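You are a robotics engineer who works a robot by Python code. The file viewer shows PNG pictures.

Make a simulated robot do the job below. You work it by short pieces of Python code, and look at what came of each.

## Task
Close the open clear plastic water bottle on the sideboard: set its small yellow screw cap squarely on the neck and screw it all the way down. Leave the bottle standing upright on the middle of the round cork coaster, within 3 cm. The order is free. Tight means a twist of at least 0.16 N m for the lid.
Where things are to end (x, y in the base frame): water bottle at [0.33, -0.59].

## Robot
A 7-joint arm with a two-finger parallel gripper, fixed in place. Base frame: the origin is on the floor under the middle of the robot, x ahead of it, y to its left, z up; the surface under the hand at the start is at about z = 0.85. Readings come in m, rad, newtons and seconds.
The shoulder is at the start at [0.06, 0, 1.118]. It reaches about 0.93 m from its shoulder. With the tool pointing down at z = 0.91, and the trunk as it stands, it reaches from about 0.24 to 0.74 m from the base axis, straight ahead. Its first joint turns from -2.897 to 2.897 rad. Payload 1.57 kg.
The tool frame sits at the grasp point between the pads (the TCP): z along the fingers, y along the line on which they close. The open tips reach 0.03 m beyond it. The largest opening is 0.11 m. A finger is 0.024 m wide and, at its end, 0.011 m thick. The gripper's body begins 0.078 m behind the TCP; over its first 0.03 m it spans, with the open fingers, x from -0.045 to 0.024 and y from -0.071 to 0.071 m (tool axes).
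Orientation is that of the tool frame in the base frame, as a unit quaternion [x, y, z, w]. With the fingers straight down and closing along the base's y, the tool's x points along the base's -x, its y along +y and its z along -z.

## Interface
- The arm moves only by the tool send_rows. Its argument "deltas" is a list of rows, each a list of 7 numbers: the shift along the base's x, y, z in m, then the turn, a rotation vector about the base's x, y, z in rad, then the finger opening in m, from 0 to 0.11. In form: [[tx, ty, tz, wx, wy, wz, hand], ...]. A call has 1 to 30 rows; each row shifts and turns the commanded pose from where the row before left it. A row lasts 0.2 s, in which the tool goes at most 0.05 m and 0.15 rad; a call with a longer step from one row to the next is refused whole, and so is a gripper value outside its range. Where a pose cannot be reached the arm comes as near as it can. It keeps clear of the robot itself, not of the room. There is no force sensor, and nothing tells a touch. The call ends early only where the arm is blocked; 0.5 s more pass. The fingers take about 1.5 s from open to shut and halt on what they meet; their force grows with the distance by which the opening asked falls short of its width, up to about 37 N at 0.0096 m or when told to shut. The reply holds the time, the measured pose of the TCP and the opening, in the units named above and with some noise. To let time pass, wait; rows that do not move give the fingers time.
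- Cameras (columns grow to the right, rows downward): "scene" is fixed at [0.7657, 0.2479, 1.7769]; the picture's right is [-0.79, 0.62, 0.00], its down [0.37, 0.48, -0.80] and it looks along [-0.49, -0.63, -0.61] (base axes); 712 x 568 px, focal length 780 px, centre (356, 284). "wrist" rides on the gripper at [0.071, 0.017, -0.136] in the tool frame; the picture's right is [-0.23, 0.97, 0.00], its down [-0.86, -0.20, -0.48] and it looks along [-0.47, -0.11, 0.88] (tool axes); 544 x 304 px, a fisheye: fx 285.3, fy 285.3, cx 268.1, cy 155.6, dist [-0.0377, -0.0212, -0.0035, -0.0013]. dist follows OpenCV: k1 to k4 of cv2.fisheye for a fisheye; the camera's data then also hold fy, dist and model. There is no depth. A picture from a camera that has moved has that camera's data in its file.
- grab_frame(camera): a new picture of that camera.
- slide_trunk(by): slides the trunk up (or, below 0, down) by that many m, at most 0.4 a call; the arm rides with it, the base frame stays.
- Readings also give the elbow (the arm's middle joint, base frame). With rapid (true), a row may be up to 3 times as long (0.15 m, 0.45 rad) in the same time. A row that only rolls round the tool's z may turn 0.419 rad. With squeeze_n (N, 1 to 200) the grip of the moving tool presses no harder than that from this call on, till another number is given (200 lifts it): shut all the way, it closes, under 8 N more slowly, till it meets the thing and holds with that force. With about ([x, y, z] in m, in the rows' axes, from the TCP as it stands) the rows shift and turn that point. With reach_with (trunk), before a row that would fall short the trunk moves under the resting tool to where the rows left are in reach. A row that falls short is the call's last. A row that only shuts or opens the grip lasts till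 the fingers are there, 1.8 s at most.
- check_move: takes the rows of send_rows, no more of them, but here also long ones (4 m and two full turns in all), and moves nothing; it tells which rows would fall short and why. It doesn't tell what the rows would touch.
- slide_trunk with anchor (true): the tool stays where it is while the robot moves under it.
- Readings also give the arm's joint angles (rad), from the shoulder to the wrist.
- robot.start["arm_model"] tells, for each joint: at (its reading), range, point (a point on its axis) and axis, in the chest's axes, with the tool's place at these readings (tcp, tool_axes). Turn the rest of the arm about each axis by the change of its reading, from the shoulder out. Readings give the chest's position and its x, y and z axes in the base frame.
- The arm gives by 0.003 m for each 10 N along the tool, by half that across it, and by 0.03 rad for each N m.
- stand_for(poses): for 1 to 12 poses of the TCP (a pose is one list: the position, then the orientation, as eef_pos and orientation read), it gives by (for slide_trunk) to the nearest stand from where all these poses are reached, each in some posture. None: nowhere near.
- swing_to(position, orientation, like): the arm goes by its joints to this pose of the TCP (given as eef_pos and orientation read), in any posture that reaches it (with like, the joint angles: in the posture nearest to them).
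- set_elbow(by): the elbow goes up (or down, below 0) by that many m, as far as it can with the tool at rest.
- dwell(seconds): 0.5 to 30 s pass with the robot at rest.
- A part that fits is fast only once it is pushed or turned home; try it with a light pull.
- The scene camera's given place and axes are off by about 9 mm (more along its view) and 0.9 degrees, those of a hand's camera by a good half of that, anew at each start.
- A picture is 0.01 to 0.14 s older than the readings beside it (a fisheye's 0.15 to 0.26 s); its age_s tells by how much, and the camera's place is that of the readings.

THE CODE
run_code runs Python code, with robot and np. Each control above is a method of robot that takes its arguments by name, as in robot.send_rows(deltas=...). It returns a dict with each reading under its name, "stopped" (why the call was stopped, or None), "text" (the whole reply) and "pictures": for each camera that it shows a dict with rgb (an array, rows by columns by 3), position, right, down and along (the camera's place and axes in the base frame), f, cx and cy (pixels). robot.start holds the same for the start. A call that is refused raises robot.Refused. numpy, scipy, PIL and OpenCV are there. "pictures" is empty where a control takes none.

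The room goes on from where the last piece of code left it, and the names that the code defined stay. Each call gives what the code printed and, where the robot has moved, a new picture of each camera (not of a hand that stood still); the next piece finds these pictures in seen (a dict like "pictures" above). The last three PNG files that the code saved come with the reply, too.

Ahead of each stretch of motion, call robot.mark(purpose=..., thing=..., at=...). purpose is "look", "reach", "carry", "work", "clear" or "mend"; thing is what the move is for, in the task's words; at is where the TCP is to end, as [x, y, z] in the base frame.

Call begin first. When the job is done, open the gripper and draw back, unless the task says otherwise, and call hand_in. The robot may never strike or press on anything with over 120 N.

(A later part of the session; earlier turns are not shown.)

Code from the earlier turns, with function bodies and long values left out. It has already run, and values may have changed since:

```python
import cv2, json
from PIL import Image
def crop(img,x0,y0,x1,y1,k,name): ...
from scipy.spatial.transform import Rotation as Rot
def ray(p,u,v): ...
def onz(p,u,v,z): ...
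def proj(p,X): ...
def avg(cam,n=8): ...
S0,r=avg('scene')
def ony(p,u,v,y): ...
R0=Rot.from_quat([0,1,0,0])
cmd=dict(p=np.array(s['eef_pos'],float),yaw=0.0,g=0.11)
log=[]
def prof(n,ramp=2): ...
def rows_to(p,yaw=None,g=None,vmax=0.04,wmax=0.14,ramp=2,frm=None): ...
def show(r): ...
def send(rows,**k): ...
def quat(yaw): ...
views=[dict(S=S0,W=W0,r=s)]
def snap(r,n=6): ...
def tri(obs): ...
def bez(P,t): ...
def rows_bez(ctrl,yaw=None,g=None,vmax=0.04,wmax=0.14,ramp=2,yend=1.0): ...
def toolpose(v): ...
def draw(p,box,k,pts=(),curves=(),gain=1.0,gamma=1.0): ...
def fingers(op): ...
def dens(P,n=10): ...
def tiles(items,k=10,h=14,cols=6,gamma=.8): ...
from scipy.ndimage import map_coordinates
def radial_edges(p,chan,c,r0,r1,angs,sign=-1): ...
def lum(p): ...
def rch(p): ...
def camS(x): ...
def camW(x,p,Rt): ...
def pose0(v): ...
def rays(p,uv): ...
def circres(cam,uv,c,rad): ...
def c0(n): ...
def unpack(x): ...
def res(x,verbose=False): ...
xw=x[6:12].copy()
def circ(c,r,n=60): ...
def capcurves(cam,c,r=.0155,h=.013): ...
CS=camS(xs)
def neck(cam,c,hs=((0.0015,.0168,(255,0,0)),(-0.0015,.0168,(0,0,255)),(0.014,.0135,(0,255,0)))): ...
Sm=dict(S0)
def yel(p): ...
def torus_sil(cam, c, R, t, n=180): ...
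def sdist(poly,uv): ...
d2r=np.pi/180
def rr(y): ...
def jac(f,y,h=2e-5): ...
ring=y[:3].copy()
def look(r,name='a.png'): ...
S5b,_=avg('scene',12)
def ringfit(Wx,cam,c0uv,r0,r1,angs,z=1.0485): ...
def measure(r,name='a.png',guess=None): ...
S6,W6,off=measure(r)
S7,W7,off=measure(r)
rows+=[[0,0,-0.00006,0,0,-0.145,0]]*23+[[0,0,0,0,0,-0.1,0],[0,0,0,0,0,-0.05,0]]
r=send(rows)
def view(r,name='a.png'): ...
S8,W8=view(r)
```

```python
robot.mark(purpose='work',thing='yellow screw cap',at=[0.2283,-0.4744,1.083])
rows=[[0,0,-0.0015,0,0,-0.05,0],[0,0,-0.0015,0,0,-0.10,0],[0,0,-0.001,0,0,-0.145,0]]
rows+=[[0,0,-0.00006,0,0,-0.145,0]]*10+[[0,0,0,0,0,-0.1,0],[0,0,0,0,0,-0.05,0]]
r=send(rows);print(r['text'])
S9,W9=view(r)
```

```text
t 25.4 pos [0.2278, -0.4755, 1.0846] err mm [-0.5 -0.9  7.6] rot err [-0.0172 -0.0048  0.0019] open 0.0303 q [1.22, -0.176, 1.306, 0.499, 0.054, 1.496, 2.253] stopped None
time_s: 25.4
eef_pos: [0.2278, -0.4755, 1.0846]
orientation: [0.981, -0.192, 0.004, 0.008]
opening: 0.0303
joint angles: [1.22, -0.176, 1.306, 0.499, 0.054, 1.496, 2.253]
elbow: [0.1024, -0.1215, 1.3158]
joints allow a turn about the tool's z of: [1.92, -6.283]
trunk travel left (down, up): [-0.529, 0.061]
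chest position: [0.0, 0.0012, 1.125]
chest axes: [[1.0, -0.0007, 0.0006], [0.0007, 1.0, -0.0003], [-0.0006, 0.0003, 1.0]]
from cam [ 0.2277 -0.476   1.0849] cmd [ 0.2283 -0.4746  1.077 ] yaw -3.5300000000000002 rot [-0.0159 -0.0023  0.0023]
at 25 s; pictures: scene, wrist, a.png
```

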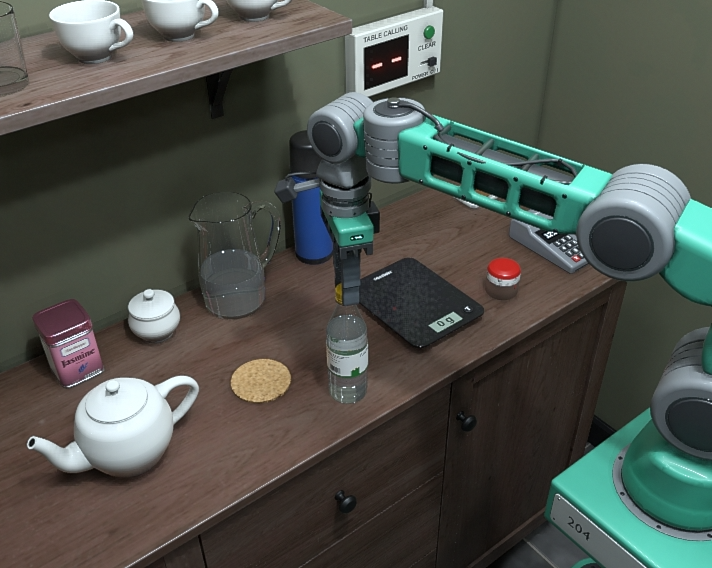

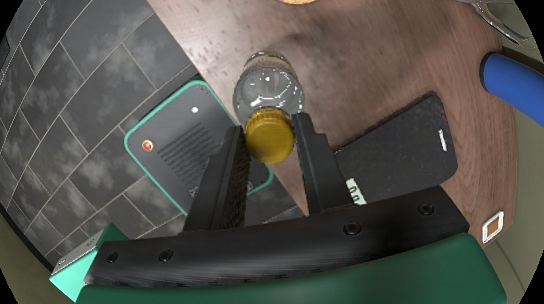

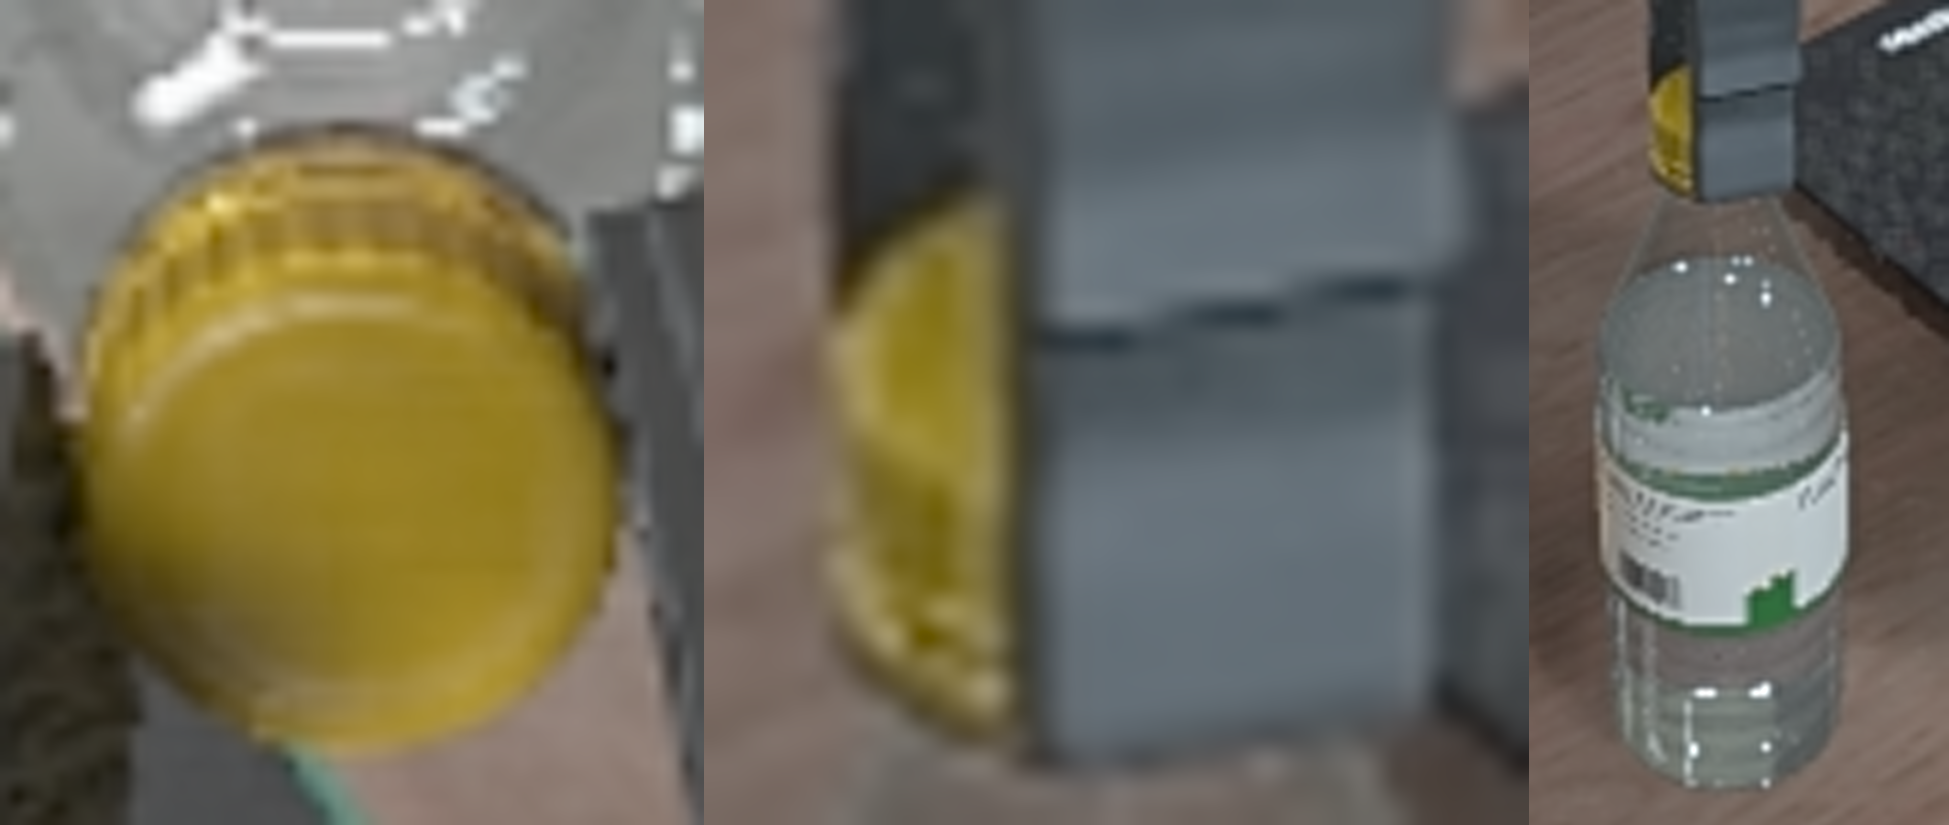

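```python
def unwrap(Sx,c,R=.0322,z0=.905,z1=.985,a0=-30,a1=135,cam=None):
    cam=cam or CS
    A=np.arange(a0,a1,.25)*d2r;Z=np.arange(z1,z0,-.00025)
    aa,zz=np.meshgrid(A,Z);X=np.stack([c[0]+R*np.cos(aa),c[1]+R*np.sin(aa),zz],-1)
    uv=proj(cam,X.reshape(-1,3)).reshape(*aa.shape,2).astype(np.float32)-.5
    return cv2.remap(Sx['fl'],uv[...,0],uv[...,1],cv2.INTER_CUBIC)
def label_centre(Sx,z=.94):
    # left and right edge of the white label, and its lower edge
    L=lum(Sx);out=[]
    for v in np.arange(348,359):
        row=L[v];g=np.gradient(row)
        def pk(a,b,sg):
            i=a+np.argmax(sg*g[a:b]);y0,y1,y2=sg*g[i-1:i+2];return i+.5+.5*(y0-y2)/(y0-2*y1+y2)
        out.append((pk(322,333,1),pk(364,376,-1)))
    o=np.median(out,0);return o.mean(),o[1]-o[0]
for n,Sx in (('0',Sm),('5',S5b),('6',S6),('7',S7),('8',S8),('9',S9)):print(n,label_centre(Sx))
u0=label_centre(Sm)[0]
def cen(Sx):
    du=label_centre(Sx)[0]-u0;return ring[:2]+CS['right'][:2]*du*1.23/780
U=[unwrap(Sx,cen(Sx)) for Sx in(Sm,S8,S9)]
im=np.vstack(U).clip(0,255).astype(np.uint8).copy()
for a in range(-30,135,15):cv2.line(im,((a+30)*4,0),((a+30)*4,im.shape[0]),(255,0,0),1)
Image.fromarray(im).save('a.png')
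def body(cam,c,zs=(.852,.88,.92,.96,.985)):return [(proj(cam,circ([c[0],c[1],z],.0315)),(255,0,0)) for z in zs]
ims=[]
for v in (views[7],views[8],views[9]):
    p,_=pose0(v);Rt=toolpose(v)[1];cam=camW(xw,p,Rt);cp=onz(cam,269.9,141.2,p[2]-.0206);print(cp)
    ims.append(draw(v['W'],(225,40,315,170),6,curves=body(cam,cp,(.856,.985)),gamma=.8))
Image.fromarray(np.hstack(ims)).save('b.png')
Image.fromarray(np.hstack([draw(Sx,(320,275,380,410),7,curves=body(CS,ring,(.855,)),gamma=.7) for Sx in (Sm,S7,S8,S9)])).save('c.png')
```

```text
0 (np.float64(348.3652372211218), np.float64(41.42801383137703))
5 (np.float64(348.3261071629822), np.float64(41.51544424146414))
6 (np.float64(348.3449420891702), np.float64(41.47005332261324))
7 (np.float64(347.92835007607937), np.float64(41.80010476708412))
8 (np.float64(349.65583093464375), np.float64(41.5355603992939))
9 (np.float64(347.3644266612828), np.float64(41.561111472547054))
[ 0.2289 -0.4751  1.0685]
[ 0.2282 -0.4731  1.0644]
[ 0.2284 -0.4769  1.0642]
at 25 s; pictures: a.png, b.png, c.png
```

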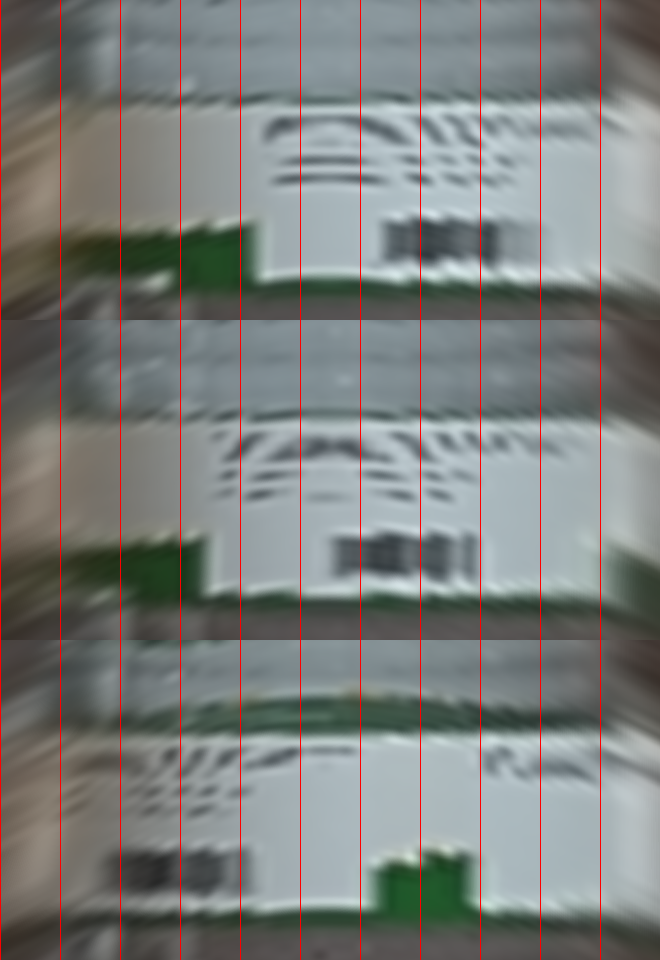

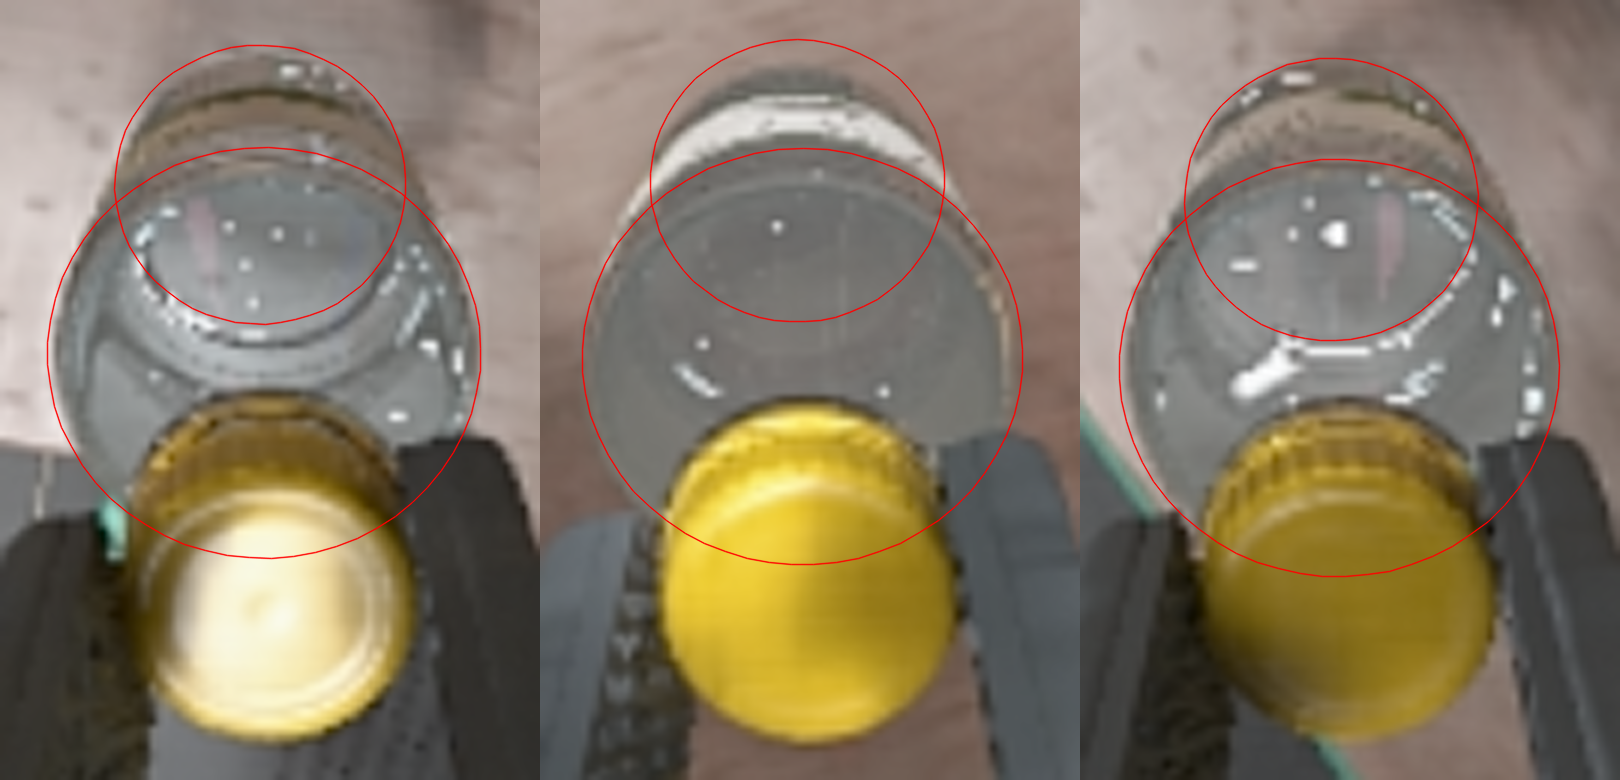

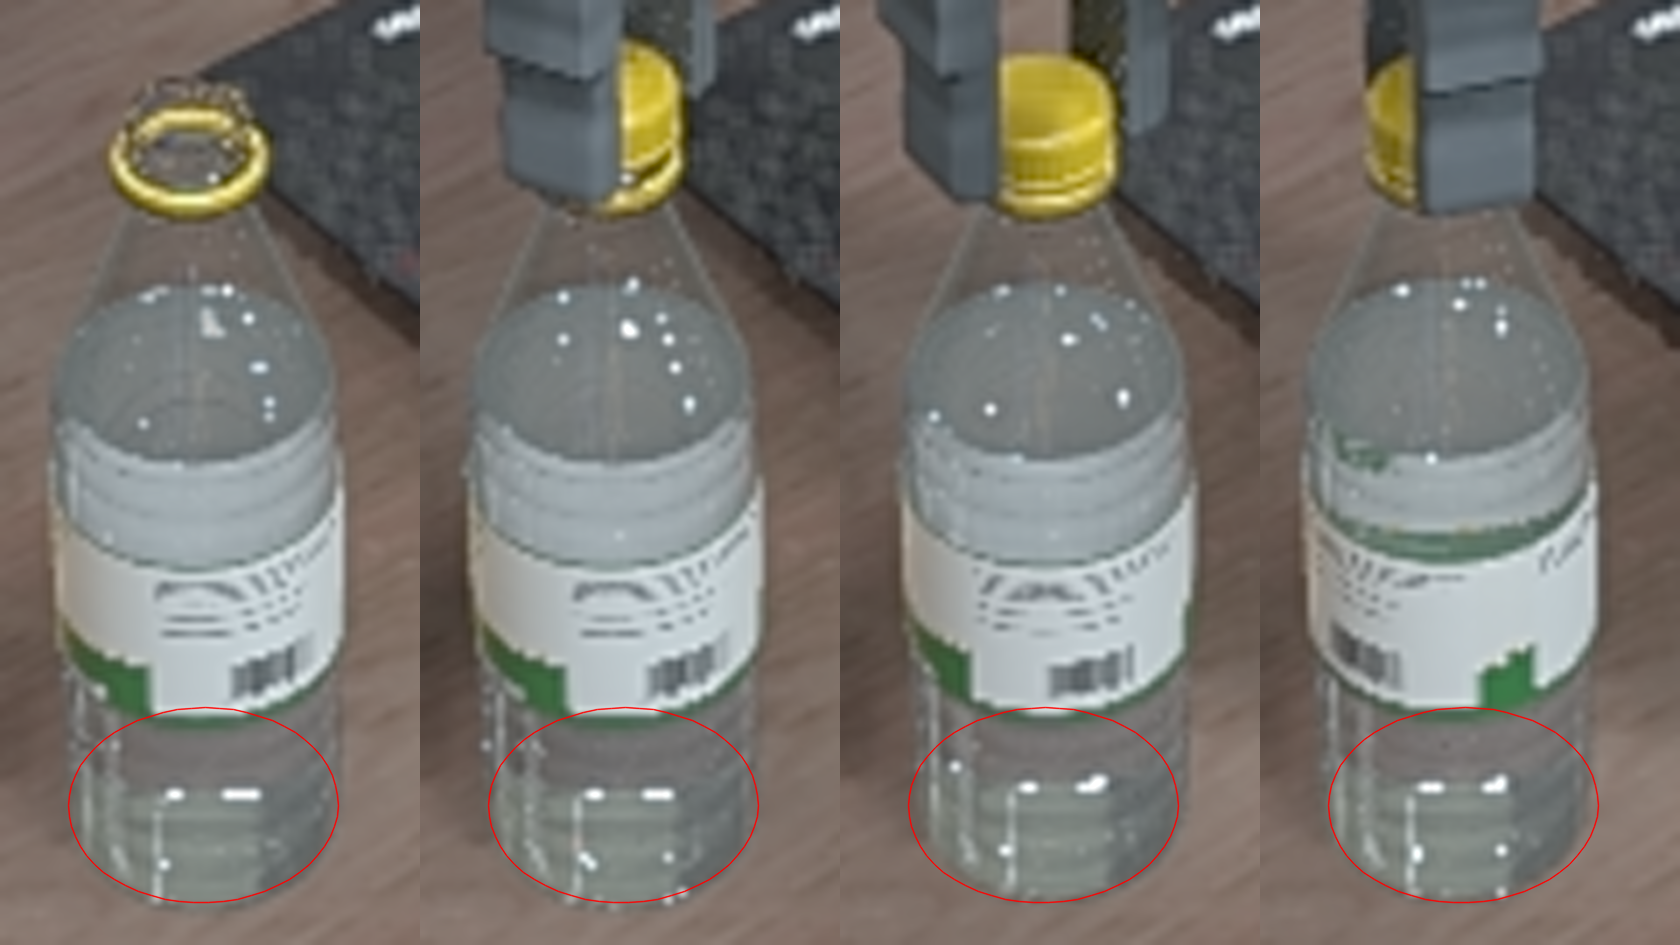

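```python
Rcmd=Rot.from_rotvec([0,0,cmd['yaw']])*R0
def send2(rows,**k):
    global Rcmd
    rows=[[float(x) for x in r] for r in rows]
    r=robot.send_rows(deltas=rows,**k)
    for a in rows:Rcmd=Rot.from_rotvec(a[3:6])*Rcmd
    a=np.array(rows);cmd['p']=cmd['p']+a[:,:3].sum(0);cmd['yaw']+=a[:,5].sum();cmd['g']=a[-1,6]
    log.append(r);show(r);print('vs full cmd',(Rot.from_quat(r['orientation'])*Rcmd.inv()).as_rotvec());return r
robot.mark(purpose='work',thing='yellow screw cap',at=[0.2283,-0.4755,1.084])
tl=0.024
rows=[[0,0,-0.002,tl/3,0,0,0]]*3
up=np.array([0,-np.sin(tl),np.cos(tl)])
rows+=[[0,0,0,*(-a*up),0] for a in(.05,.1,.12,.12,.12,.12,.07)]
r=send2(rows);print(r['text'])
S10,W10=view(r)
def strips(L,name='b.png'):
    im=np.vstack([unwrap(Sx,cen(Sx)) for Sx in L]).clip(0,255).astype(np.uint8).copy()
    for a in range(-30,135,15):cv2.line(im,((a+30)*4,0),((a+30)*4,im.shape[0]),(255,0,0),1)
    Image.fromarray(im).save(name)
strips([S9,S10])
```

```text
t 28.4 pos [0.2286, -0.4741, 1.0841] err mm [ 0.3  0.5 13.1] rot err [ 0.0041 -0.0048  0.0043] open 0.0303 q [1.166, -0.108, 1.321, 0.346, 0.443, 1.587, 2.615] stopped None
vs full cmd [-0.0199 -0.0049  0.0044]
time_s: 28.4
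eef_pos: [0.2286, -0.4741, 1.0841]
orientation: [0.857, -0.516, 0.001, -0.003]
opening: 0.0303
joint angles: [1.166, -0.108, 1.321, 0.346, 0.443, 1.587, 2.615]
elbow: [0.1171, -0.1316, 1.2834]
joints allow a turn about the tool's z of: [1.222, -5.934]
trunk travel left (down, up): [-0.529, 0.061]
chest position: [-0.0013, 0.001, 1.1102]
chest axes: [[1.0, 0.0, 0.0005], [0.0, 1.0, -0.0011], [-0.0005, 0.0011, 1.0]]
from cam [ 0.2301 -0.4744  1.0843] cmd [ 0.2283 -0.4746  1.071 ] yaw -4.229798409676614 rot [ 0.0019 -0.0054  0.0057]
at 28 s; pictures: scene, wrist, a.png, b.png
```

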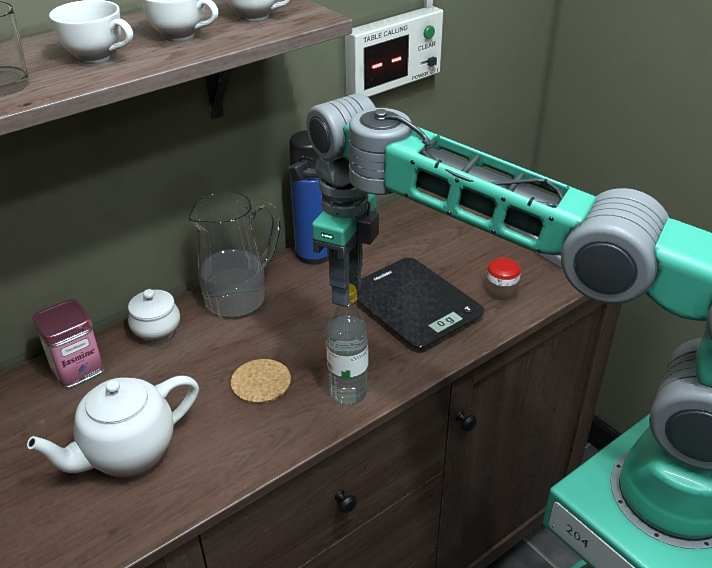

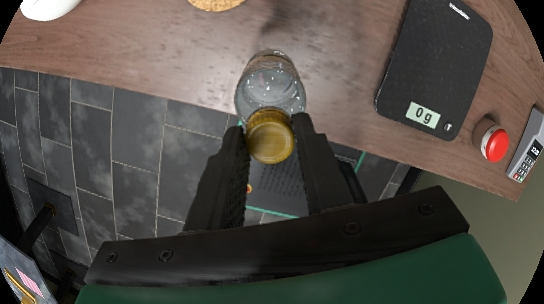

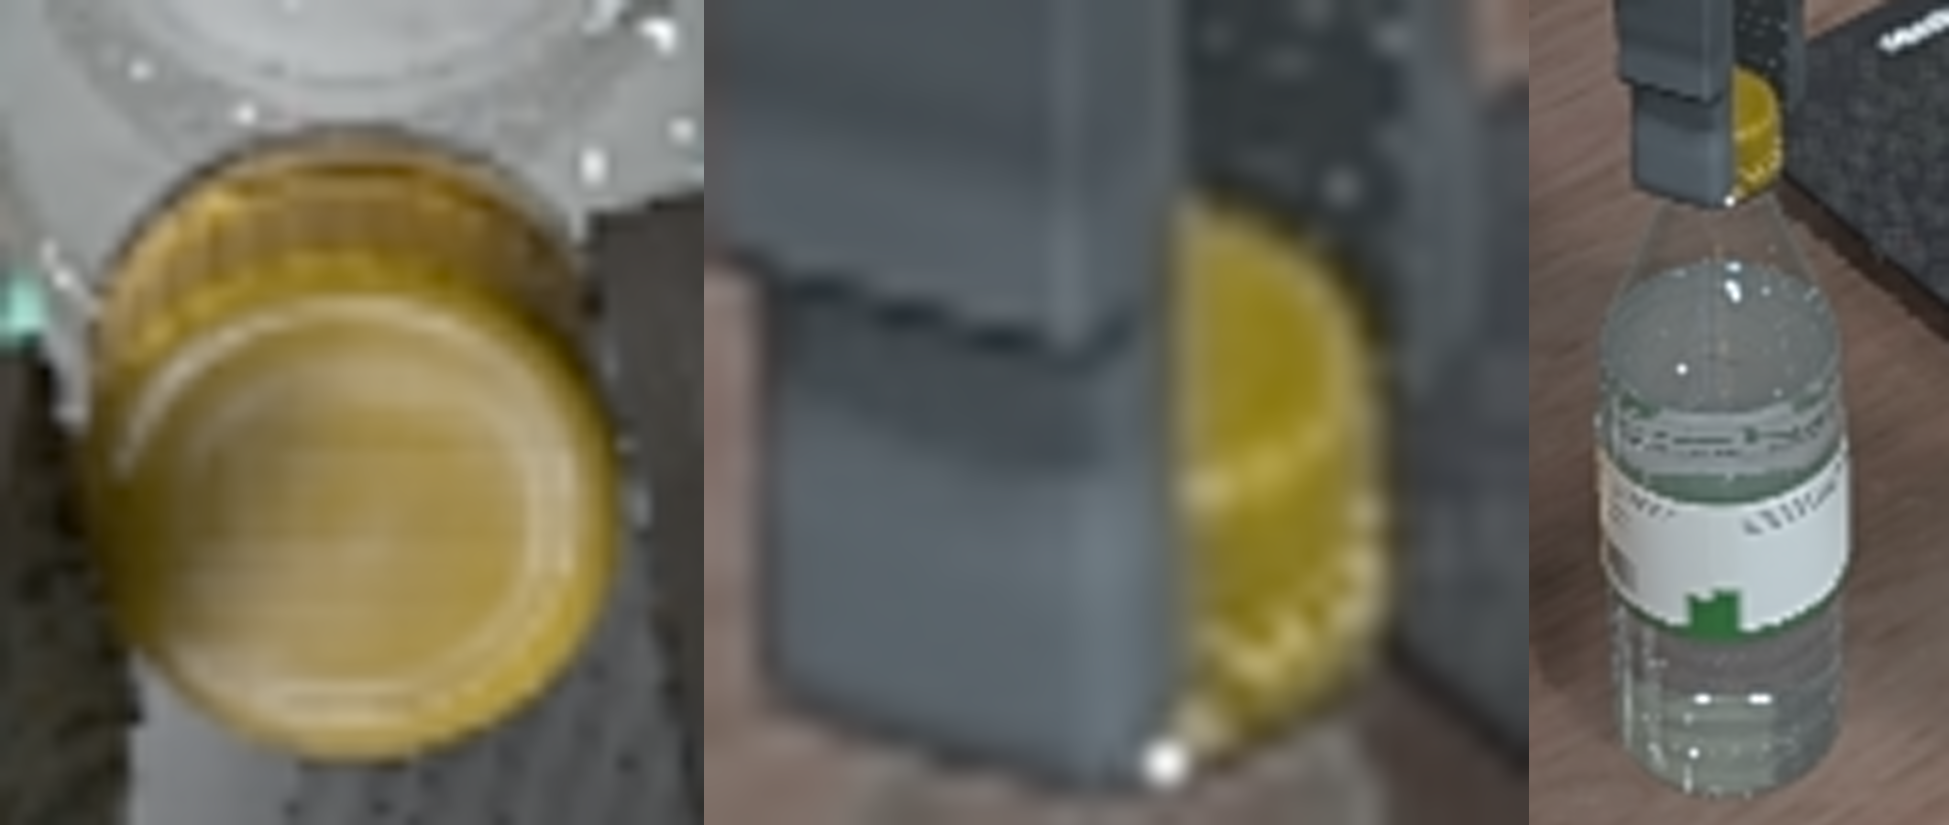

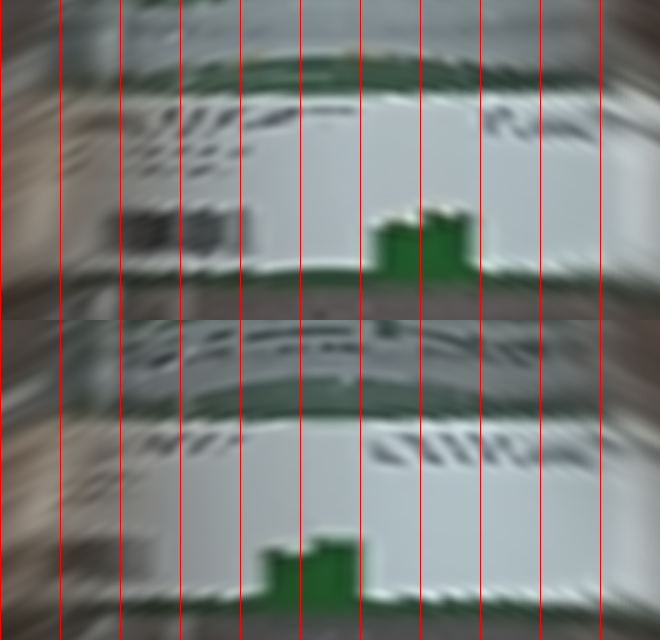

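```python
Image.fromarray(draw(Sm|dict(fl=S0['fl']),(0,0,460,140),4,gamma=.7)).save('a.png')
p,Rt=toolpose(views[-1]);wc=p+[0,0,.243]
q=r['joint angles'];az=-(q[0]+q[4]);fw=np.array([np.cos(az),np.sin(az),0]);ax=np.array([-fw[1],fw[0],0])
a=np.linspace(0,2*np.pi,50)[:,None]
cur=[(proj(CS,wc+ax*t+.04*(np.cos(a)*fw+np.sin(a)*[0,0,1])),col) for t,col in((.04,(255,0,0)),(-.04,(0,0,255)))]
Image.fromarray(draw(S10,(280,70,440,230),5,curves=cur)).save('b.png')
print('table back',onz(CS,472,169.5,.848),onz(CS,100,334,.848),onz(CS,0,372,.848))
Image.fromarray(np.hstack([draw(S0,(0,280,200,400),4,gamma=.6),draw(S0,(340,140,540,260),4,gamma=.6)])).save('c.png')
```

```text
table back [-0.443  -0.8763  0.848 ] [ 0.4927 -0.8659  0.848 ] [ 0.6662 -0.879   0.848 ]
at 28 s; pictures: a.png, b.png, c.png
```

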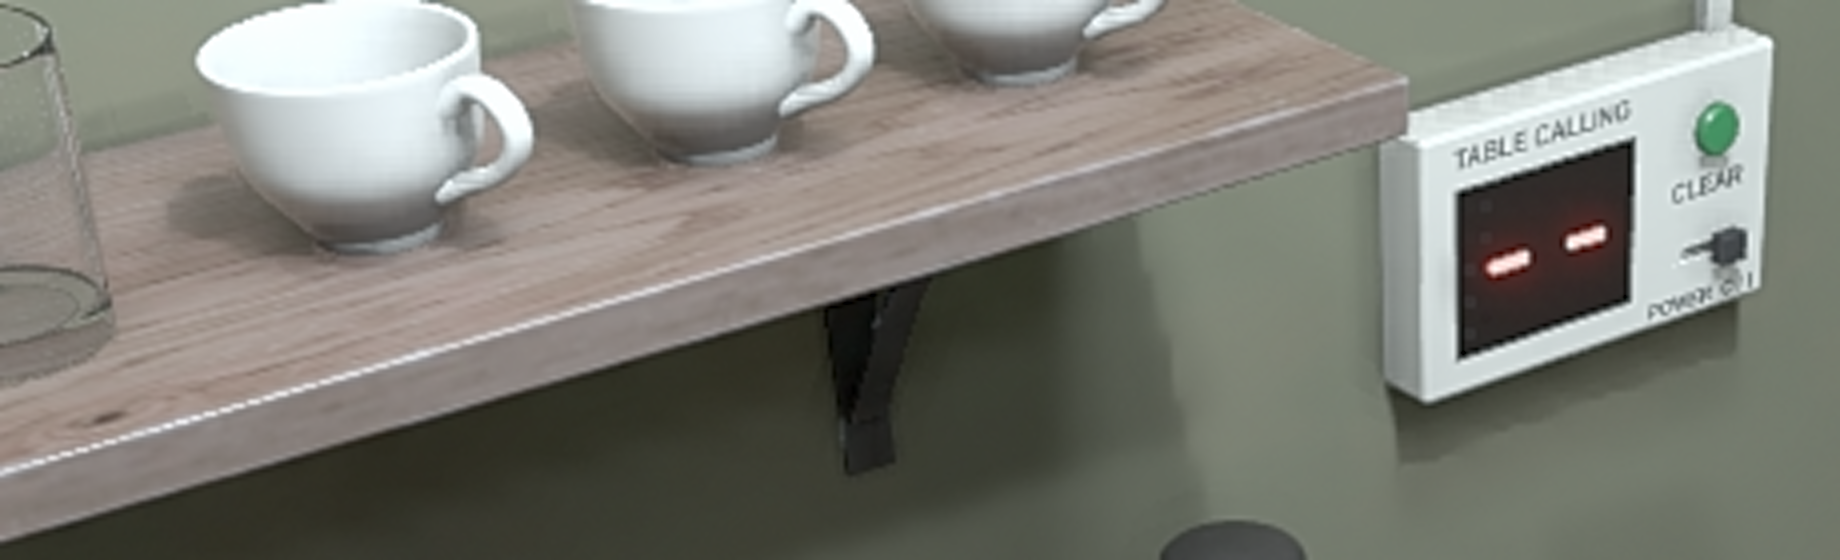

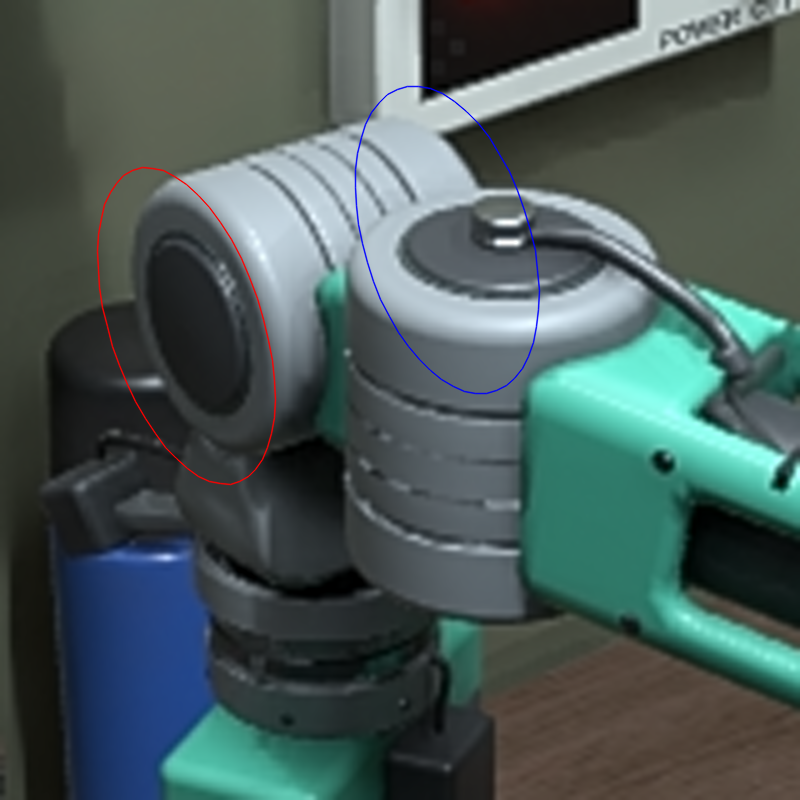

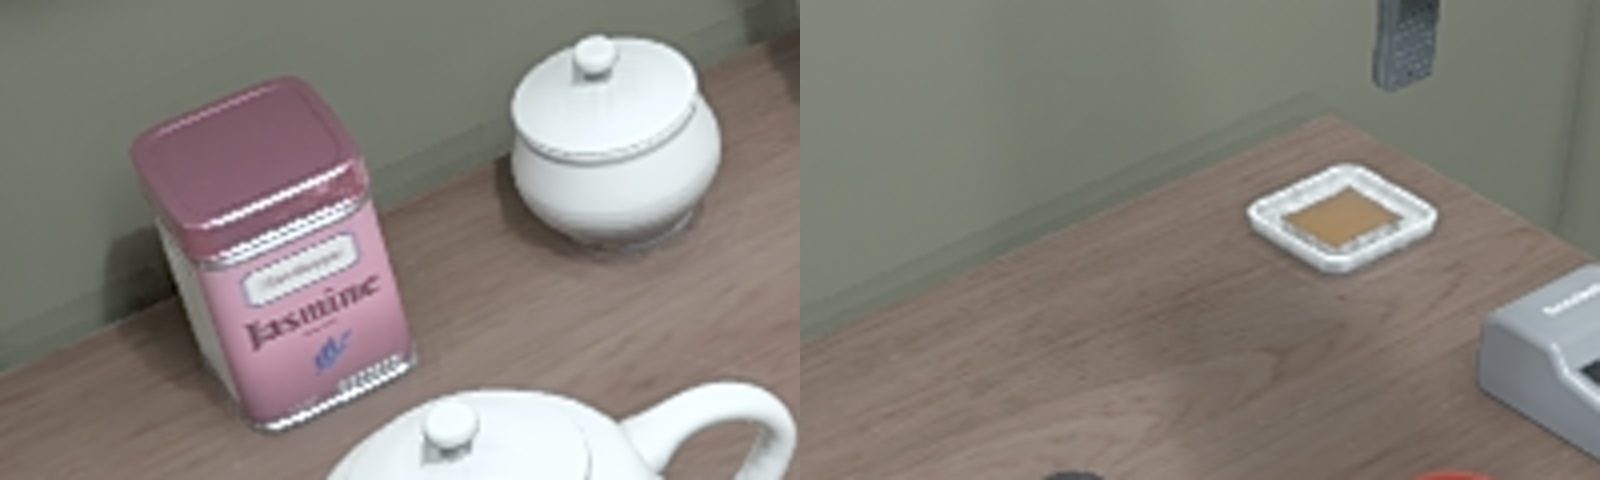

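```python
for yw in(-.878,-.89,-.90):
    z=np.mean([ony(CS,37.5,35,yw)[2],ony(CS,137.5,13,yw)[2]])
    f1=onz(CS,351,19.3,z);f2=onz(CS,0,118,z);print(yw,z,f1,f2,ony(CS,0,135.5,f2[1]))
tilt=(Rcmd*(Rot.from_rotvec([0,0,cmd['yaw']])*R0).inv()).as_rotvec();print(tilt)
print(robot.check_move(deltas=[[0,0,.03,-.024,0,0,0],[.101,-.11,0,0,0,.6,0],[0,0,-.02,0,0,0,0],[0,0,0,0,0,-1.2,0]])['text'])
```

```text
-0.878 1.381427150605441 [ 0.08   -0.6541  1.3814] [ 0.5875 -0.6491  1.3814] [ 0.5933 -0.6491  1.3612]
-0.89 1.3772077764212747 [ 0.0727 -0.6637  1.3772] [ 0.5856 -0.6587  1.3772] [ 0.5915 -0.6587  1.3568]
-0.9 1.3736916312678025 [ 0.0667 -0.6717  1.3737] [ 0.5841 -0.6666  1.3737] [ 0.59   -0.6666  1.3531]
[ 0.024   0.     -0.0002]
would fall short: row 4 (row 4: joint 7 at its end (1 is at the shoulder); short by 0.001 m and 0.576 rad; another posture of the arm reaches the last pose; with reach_with the robot looks for a place from which the rows are in reach)
at 28 s; pictures: scene, wrist
```

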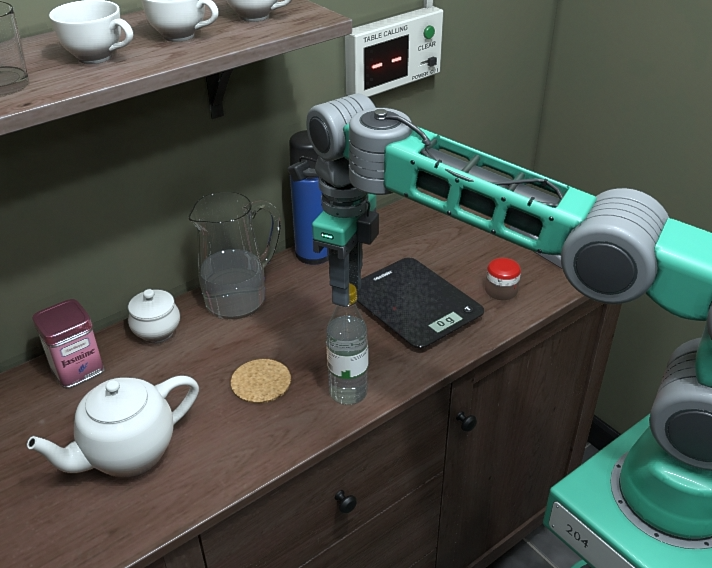

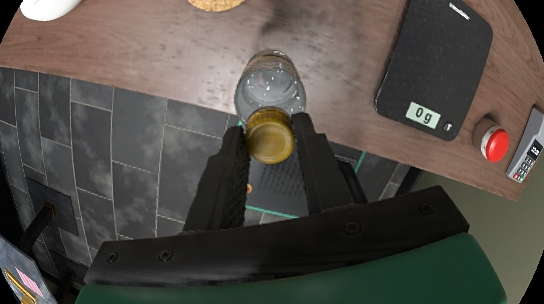

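```python
robot.mark(purpose='carry',thing='water bottle',at=[0.33,-0.585,1.09])
rows=[[0,0,.004,-tl/3,0,0,0],[0,0,.0045,-tl/3,0,0,0],[0,0,.005,-tl/3,0,0,0],[0,0,.004,0,0,0,0]]
sv=cmd['p'].copy();cmd['p']=sv+np.array(rows)[:,:3].sum(0);st=cmd['p'].copy()
end=np.array([0.3290,-0.5850,1.096])
rb=rows_bez([st+[0,0,.028],[st[0]+.005,st[1]-.005,1.116],[end[0],end[1],1.116],[end[0],end[1],1.12],end],yaw=cmd['yaw']+1.0,vmax=.02,wmax=.12,ramp=3)
cmd['p']=sv
rows+=rb+[[0,0,-.003,0,0,0,0],[0,0,-.003,0,0,0,0],[0,0,-.002,0,0,0,0]]
print(np.round(cmd['p']+np.cumsum(np.array(rows)[:,:3],0),4))
print(robot.check_move(deltas=[[float(v) for v in a] for a in rows])['text'])
r=send2(rows);print(r['text'])
S11,W11=snap(r,10)
p,Rt=toolpose(views[-1]);print('from cam',p,(Rot.from_matrix(Rt)*Rcmd.inv()).as_rotvec())
Image.fromarray(np.hstack([draw(S11,(215,240,305,410),6,gamma=.8),draw(W11,(200,10,340,180),6,gamma=.8)])).save('a.png')
```

```text
[[ 0.2283 -0.4746  1.075 ]
 [ 0.2283 -0.4746  1.0795]
 [ 0.2283 -0.4746  1.0845]
 [ 0.2283 -0.4746  1.0885]
 [ 0.2284 -0.4747  1.0934]
 [ 0.2306 -0.477   1.1023]
 [ 0.239  -0.4862  1.1093]
 [ 0.2519 -0.5002  1.1128]
 [ 0.2648 -0.5145  1.1144]
 [ 0.2778 -0.5287  1.1151]
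 [ 0.2909 -0.543   1.1154]
 [ 0.3039 -0.5573  1.115 ]
 [ 0.3168 -0.5716  1.1134]
 [ 0.3261 -0.5818  1.1091]
 [ 0.3289 -0.5849  1.1008]
 [ 0.329  -0.585   1.096 ]
 [ 0.329  -0.585   1.093 ]
 [ 0.329  -0.585   1.09  ]
 [ 0.329  -0.585   1.088 ]]
every row is in reach
t 32.5 pos [0.3274, -0.5849, 1.0889] err mm [-1.6  0.1  0.9] rot err [-0.0061 -0.0017 -0.0018] open 0.0303 q [1.14, 0.876, 0.354, 0.208, 0.002, 1.698, 2.089] stopped None
vs full cmd [-0.0061 -0.0017 -0.0016]
time_s: 32.5
eef_pos: [0.3274, -0.5849, 1.0889]
orientation: [0.999, -0.045, 0.001, 0.003]
opening: 0.0303
joint angles: [1.14, 0.876, 0.354, 0.208, 0.002, 1.698, 2.089]
elbow: [0.1772, -0.2556, 1.2488]
joints allow a turn about the tool's z of: [0.873, -5.061]
trunk travel left (down, up): [-0.516, 0.074]
chest position: [-0.0018, -0.0002, 1.1295]
chest axes: [[1.0, 0.0, 0.0001], [0.0, 1.0, 0.0], [-0.0001, 0.0, 1.0]]
from cam [ 0.3288 -0.5847  1.0903] [-0.0053 -0.002  -0.0012]
at 32 s; pictures: scene, wrist, a.png
```

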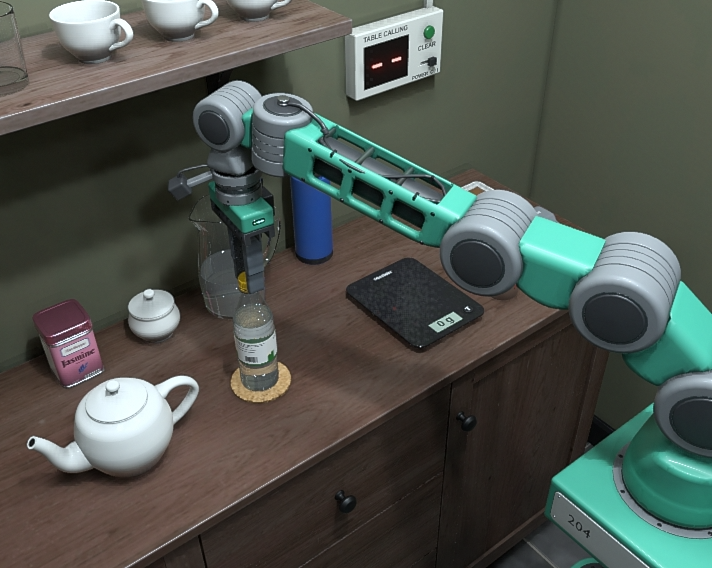

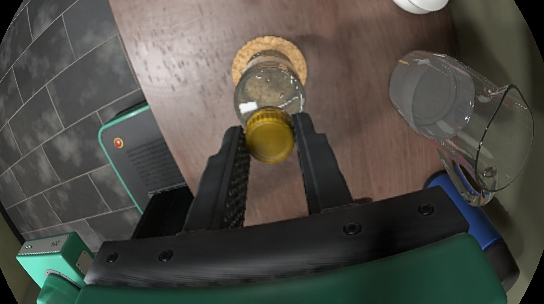

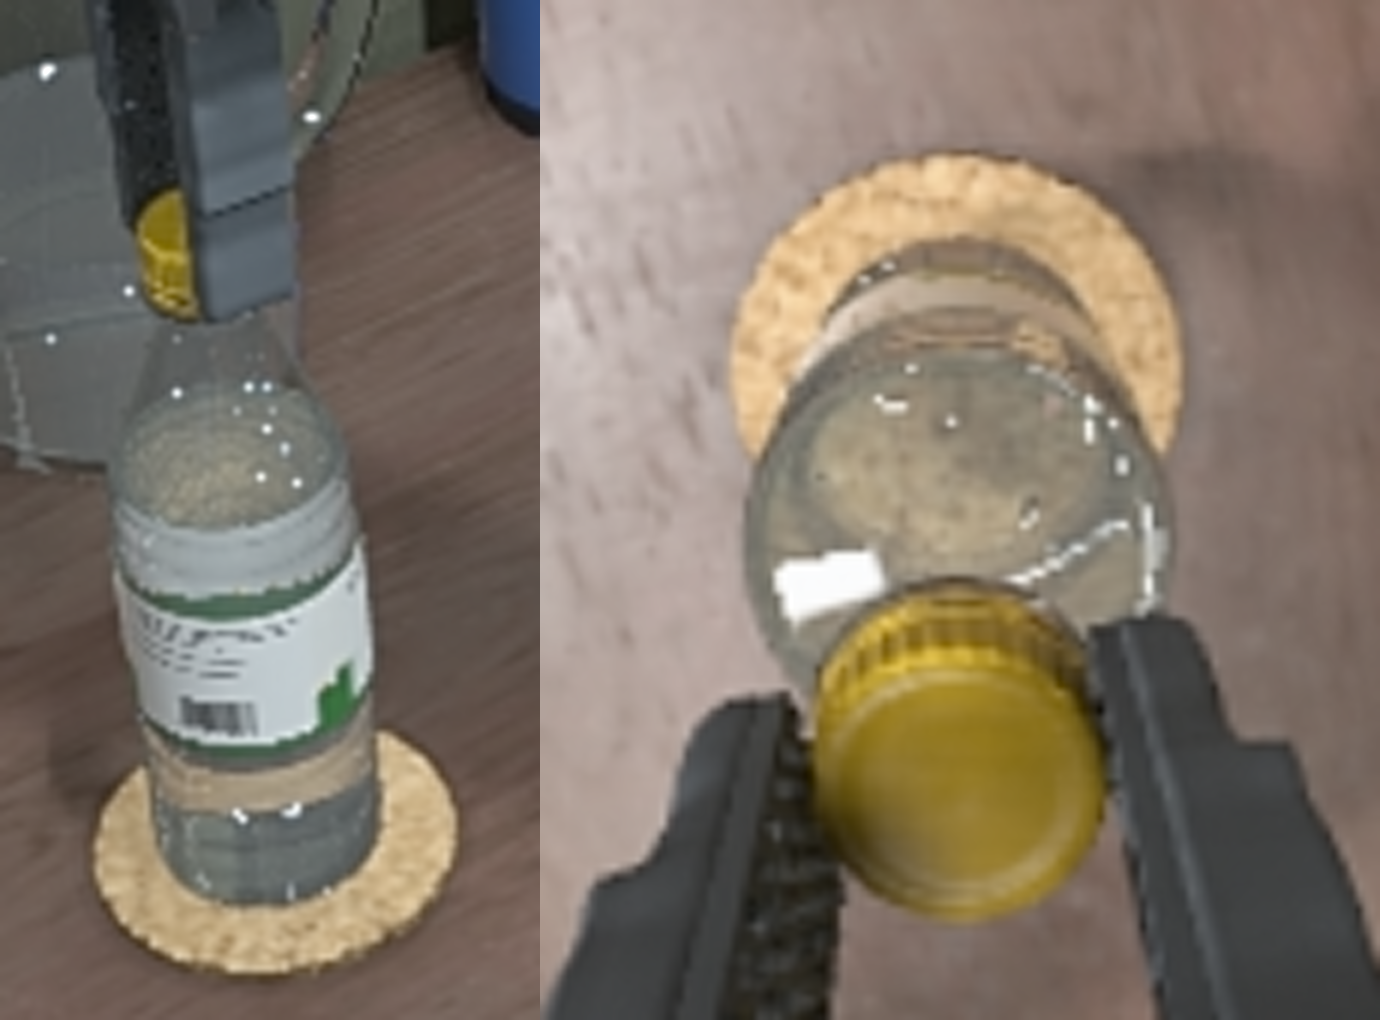

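```python
robot.mark(purpose='work',thing='yellow screw cap',at=[0.329,-0.585,1.089])
tv=np.array([0.022,0.007,0])
rows=[[0,0,-0.003,*(tv/4),0]]*4
up=Rot.from_rotvec(tv).apply([0,0,1])
rows+=[[0,0,0,*(-a*up),0] for a in(.05,.09,.09,.09,.08,.05)]
print(robot.check_move(deltas=[[float(v) for v in a] for a in rows])['text'])
r=send2(rows);print(r['text'])
S12,W12=snap(r,10)
p,Rt=toolpose(views[-1]);print('from cam',p,(Rot.from_matrix(Rt)*Rcmd.inv()).as_rotvec())
Image.fromarray(np.hstack([draw(S11,(215,240,305,410),6,gamma=.8),draw(S12,(215,240,305,410),6,gamma=.8),draw(W12,(200,10,340,180),6,gamma=.8)])).save('a.png')
def cen2(Sx,c0=(0.329,-0.585)):
    # fit the label's two side edges
    L=lum(Sx);o=[]
    for z in np.arange(.928,.950,.003):
        e=[]
        for sg in(-1,1):
            t=np.arange(.026,.039,.0001)*sg
            X=np.array([*c0,z])+t[:,None]*lat
            uv=proj(CS,X);val=map_coordinates(L,[uv[:,1]-.5,uv[:,0]-.5],order=3)
            e.append(t[np.argmin(np.gradient(val))])
        o.append(np.mean(e))
    return np.array(c0)+lat[:2]*np.median(o)
d=np.array([0.329,-0.585,0])-CS['position'];lat=np.array([d[1],-d[0],0]);lat/=np.linalg.norm(lat)
def strips2(L,name='b.png'):
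    for Sx in L:print(cen2(Sx))
    im=np.vstack([unwrap(Sx,cen2(Sx),z0=.911,z1=.975) for Sx in L]).clip(0,255).astype(np.uint8).copy()
    for a in range(-30,135,15):cv2.line(im,((a+30)*4,0),((a+30)*4,im.shape[0]),(255,0,0),1)
    Image.fromarray(im).save(name)
strips2([S11,S12])
def polar(cam,img,c=(0.3297,-0.584,0.8543)):
    A=np.arange(0,360,.5)*d2r;Rr=np.arange(.036,.048,.0004);aa,rr_=np.meshgrid(A,Rr)
    X=np.stack([c[0]+rr_*np.cos(aa),c[1]+rr_*np.sin(aa),0*aa+c[2]],-1);uv=proj(cam,X.reshape(-1,3)).reshape(*aa.shape,2).astype(np.float32)-.5
    return cv2.remap(img.mean(2).astype(np.float32),uv[...,0],uv[...,1],cv2.INTER_CUBIC)
def coaster_turn(Sx):
    a=polar(CS,S0['fl']);b=polar(CS,Sx['fl']);hp=lambda m:m-cv2.GaussianBlur(m,(0,0),8)
    a,b=hp(a),hp(b);idx=np.arange(-40*2,165*2)%720
    sc=[np.corrcoef(np.roll(a,k,1)[:,idx].ravel(),b[:,idx].ravel())[0,1] for k in range(-120,121)]
    return (np.argmax(sc)-120)/2,max(sc)
print('coaster turn',coaster_turn(S11),coaster_turn(S12))
```

```text
every row is in reach
t 34.8 pos [0.329, -0.5855, 1.0898] err mm [ 0.  -0.5 13.8] rot err [ 0.0033 -0.003   0.0098] open 0.0303 q [1.138, 0.901, 0.311, 0.255, 0.03, 1.679, 2.505] stopped None
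vs full cmd [-0.0186 -0.0101  0.0101]
time_s: 34.8
eef_pos: [0.329, -0.5855, 1.0898]
orientation: [0.965, -0.261, 0.001, -0.002]
opening: 0.0303
joint angles: [1.138, 0.901, 0.311, 0.255, 0.03, 1.679, 2.505]
elbow: [0.1798, -0.2541, 1.2561]
joints allow a turn about the tool's z of: [0.524, -5.411]
trunk travel left (down, up): [-0.536, 0.054]
chest position: [-0.0004, 0.0006, 1.1393]
chest axes: [[1.0, 0.0, 0.0006], [0.0, 1.0, -0.0012], [-0.0006, 0.0012, 1.0]]
from cam [ 0.3295 -0.5862  1.0889] [-0.0202 -0.0086  0.0091]
[ 0.33   -0.5855]
[ 0.3301 -0.5856]
coaster turn (np.float64(0.0), np.float64(0.9602121078211466)) (np.float64(0.0), np.float64(0.9379424199019867))
at 35 s; pictures: scene, wrist, a.png, b.png
```

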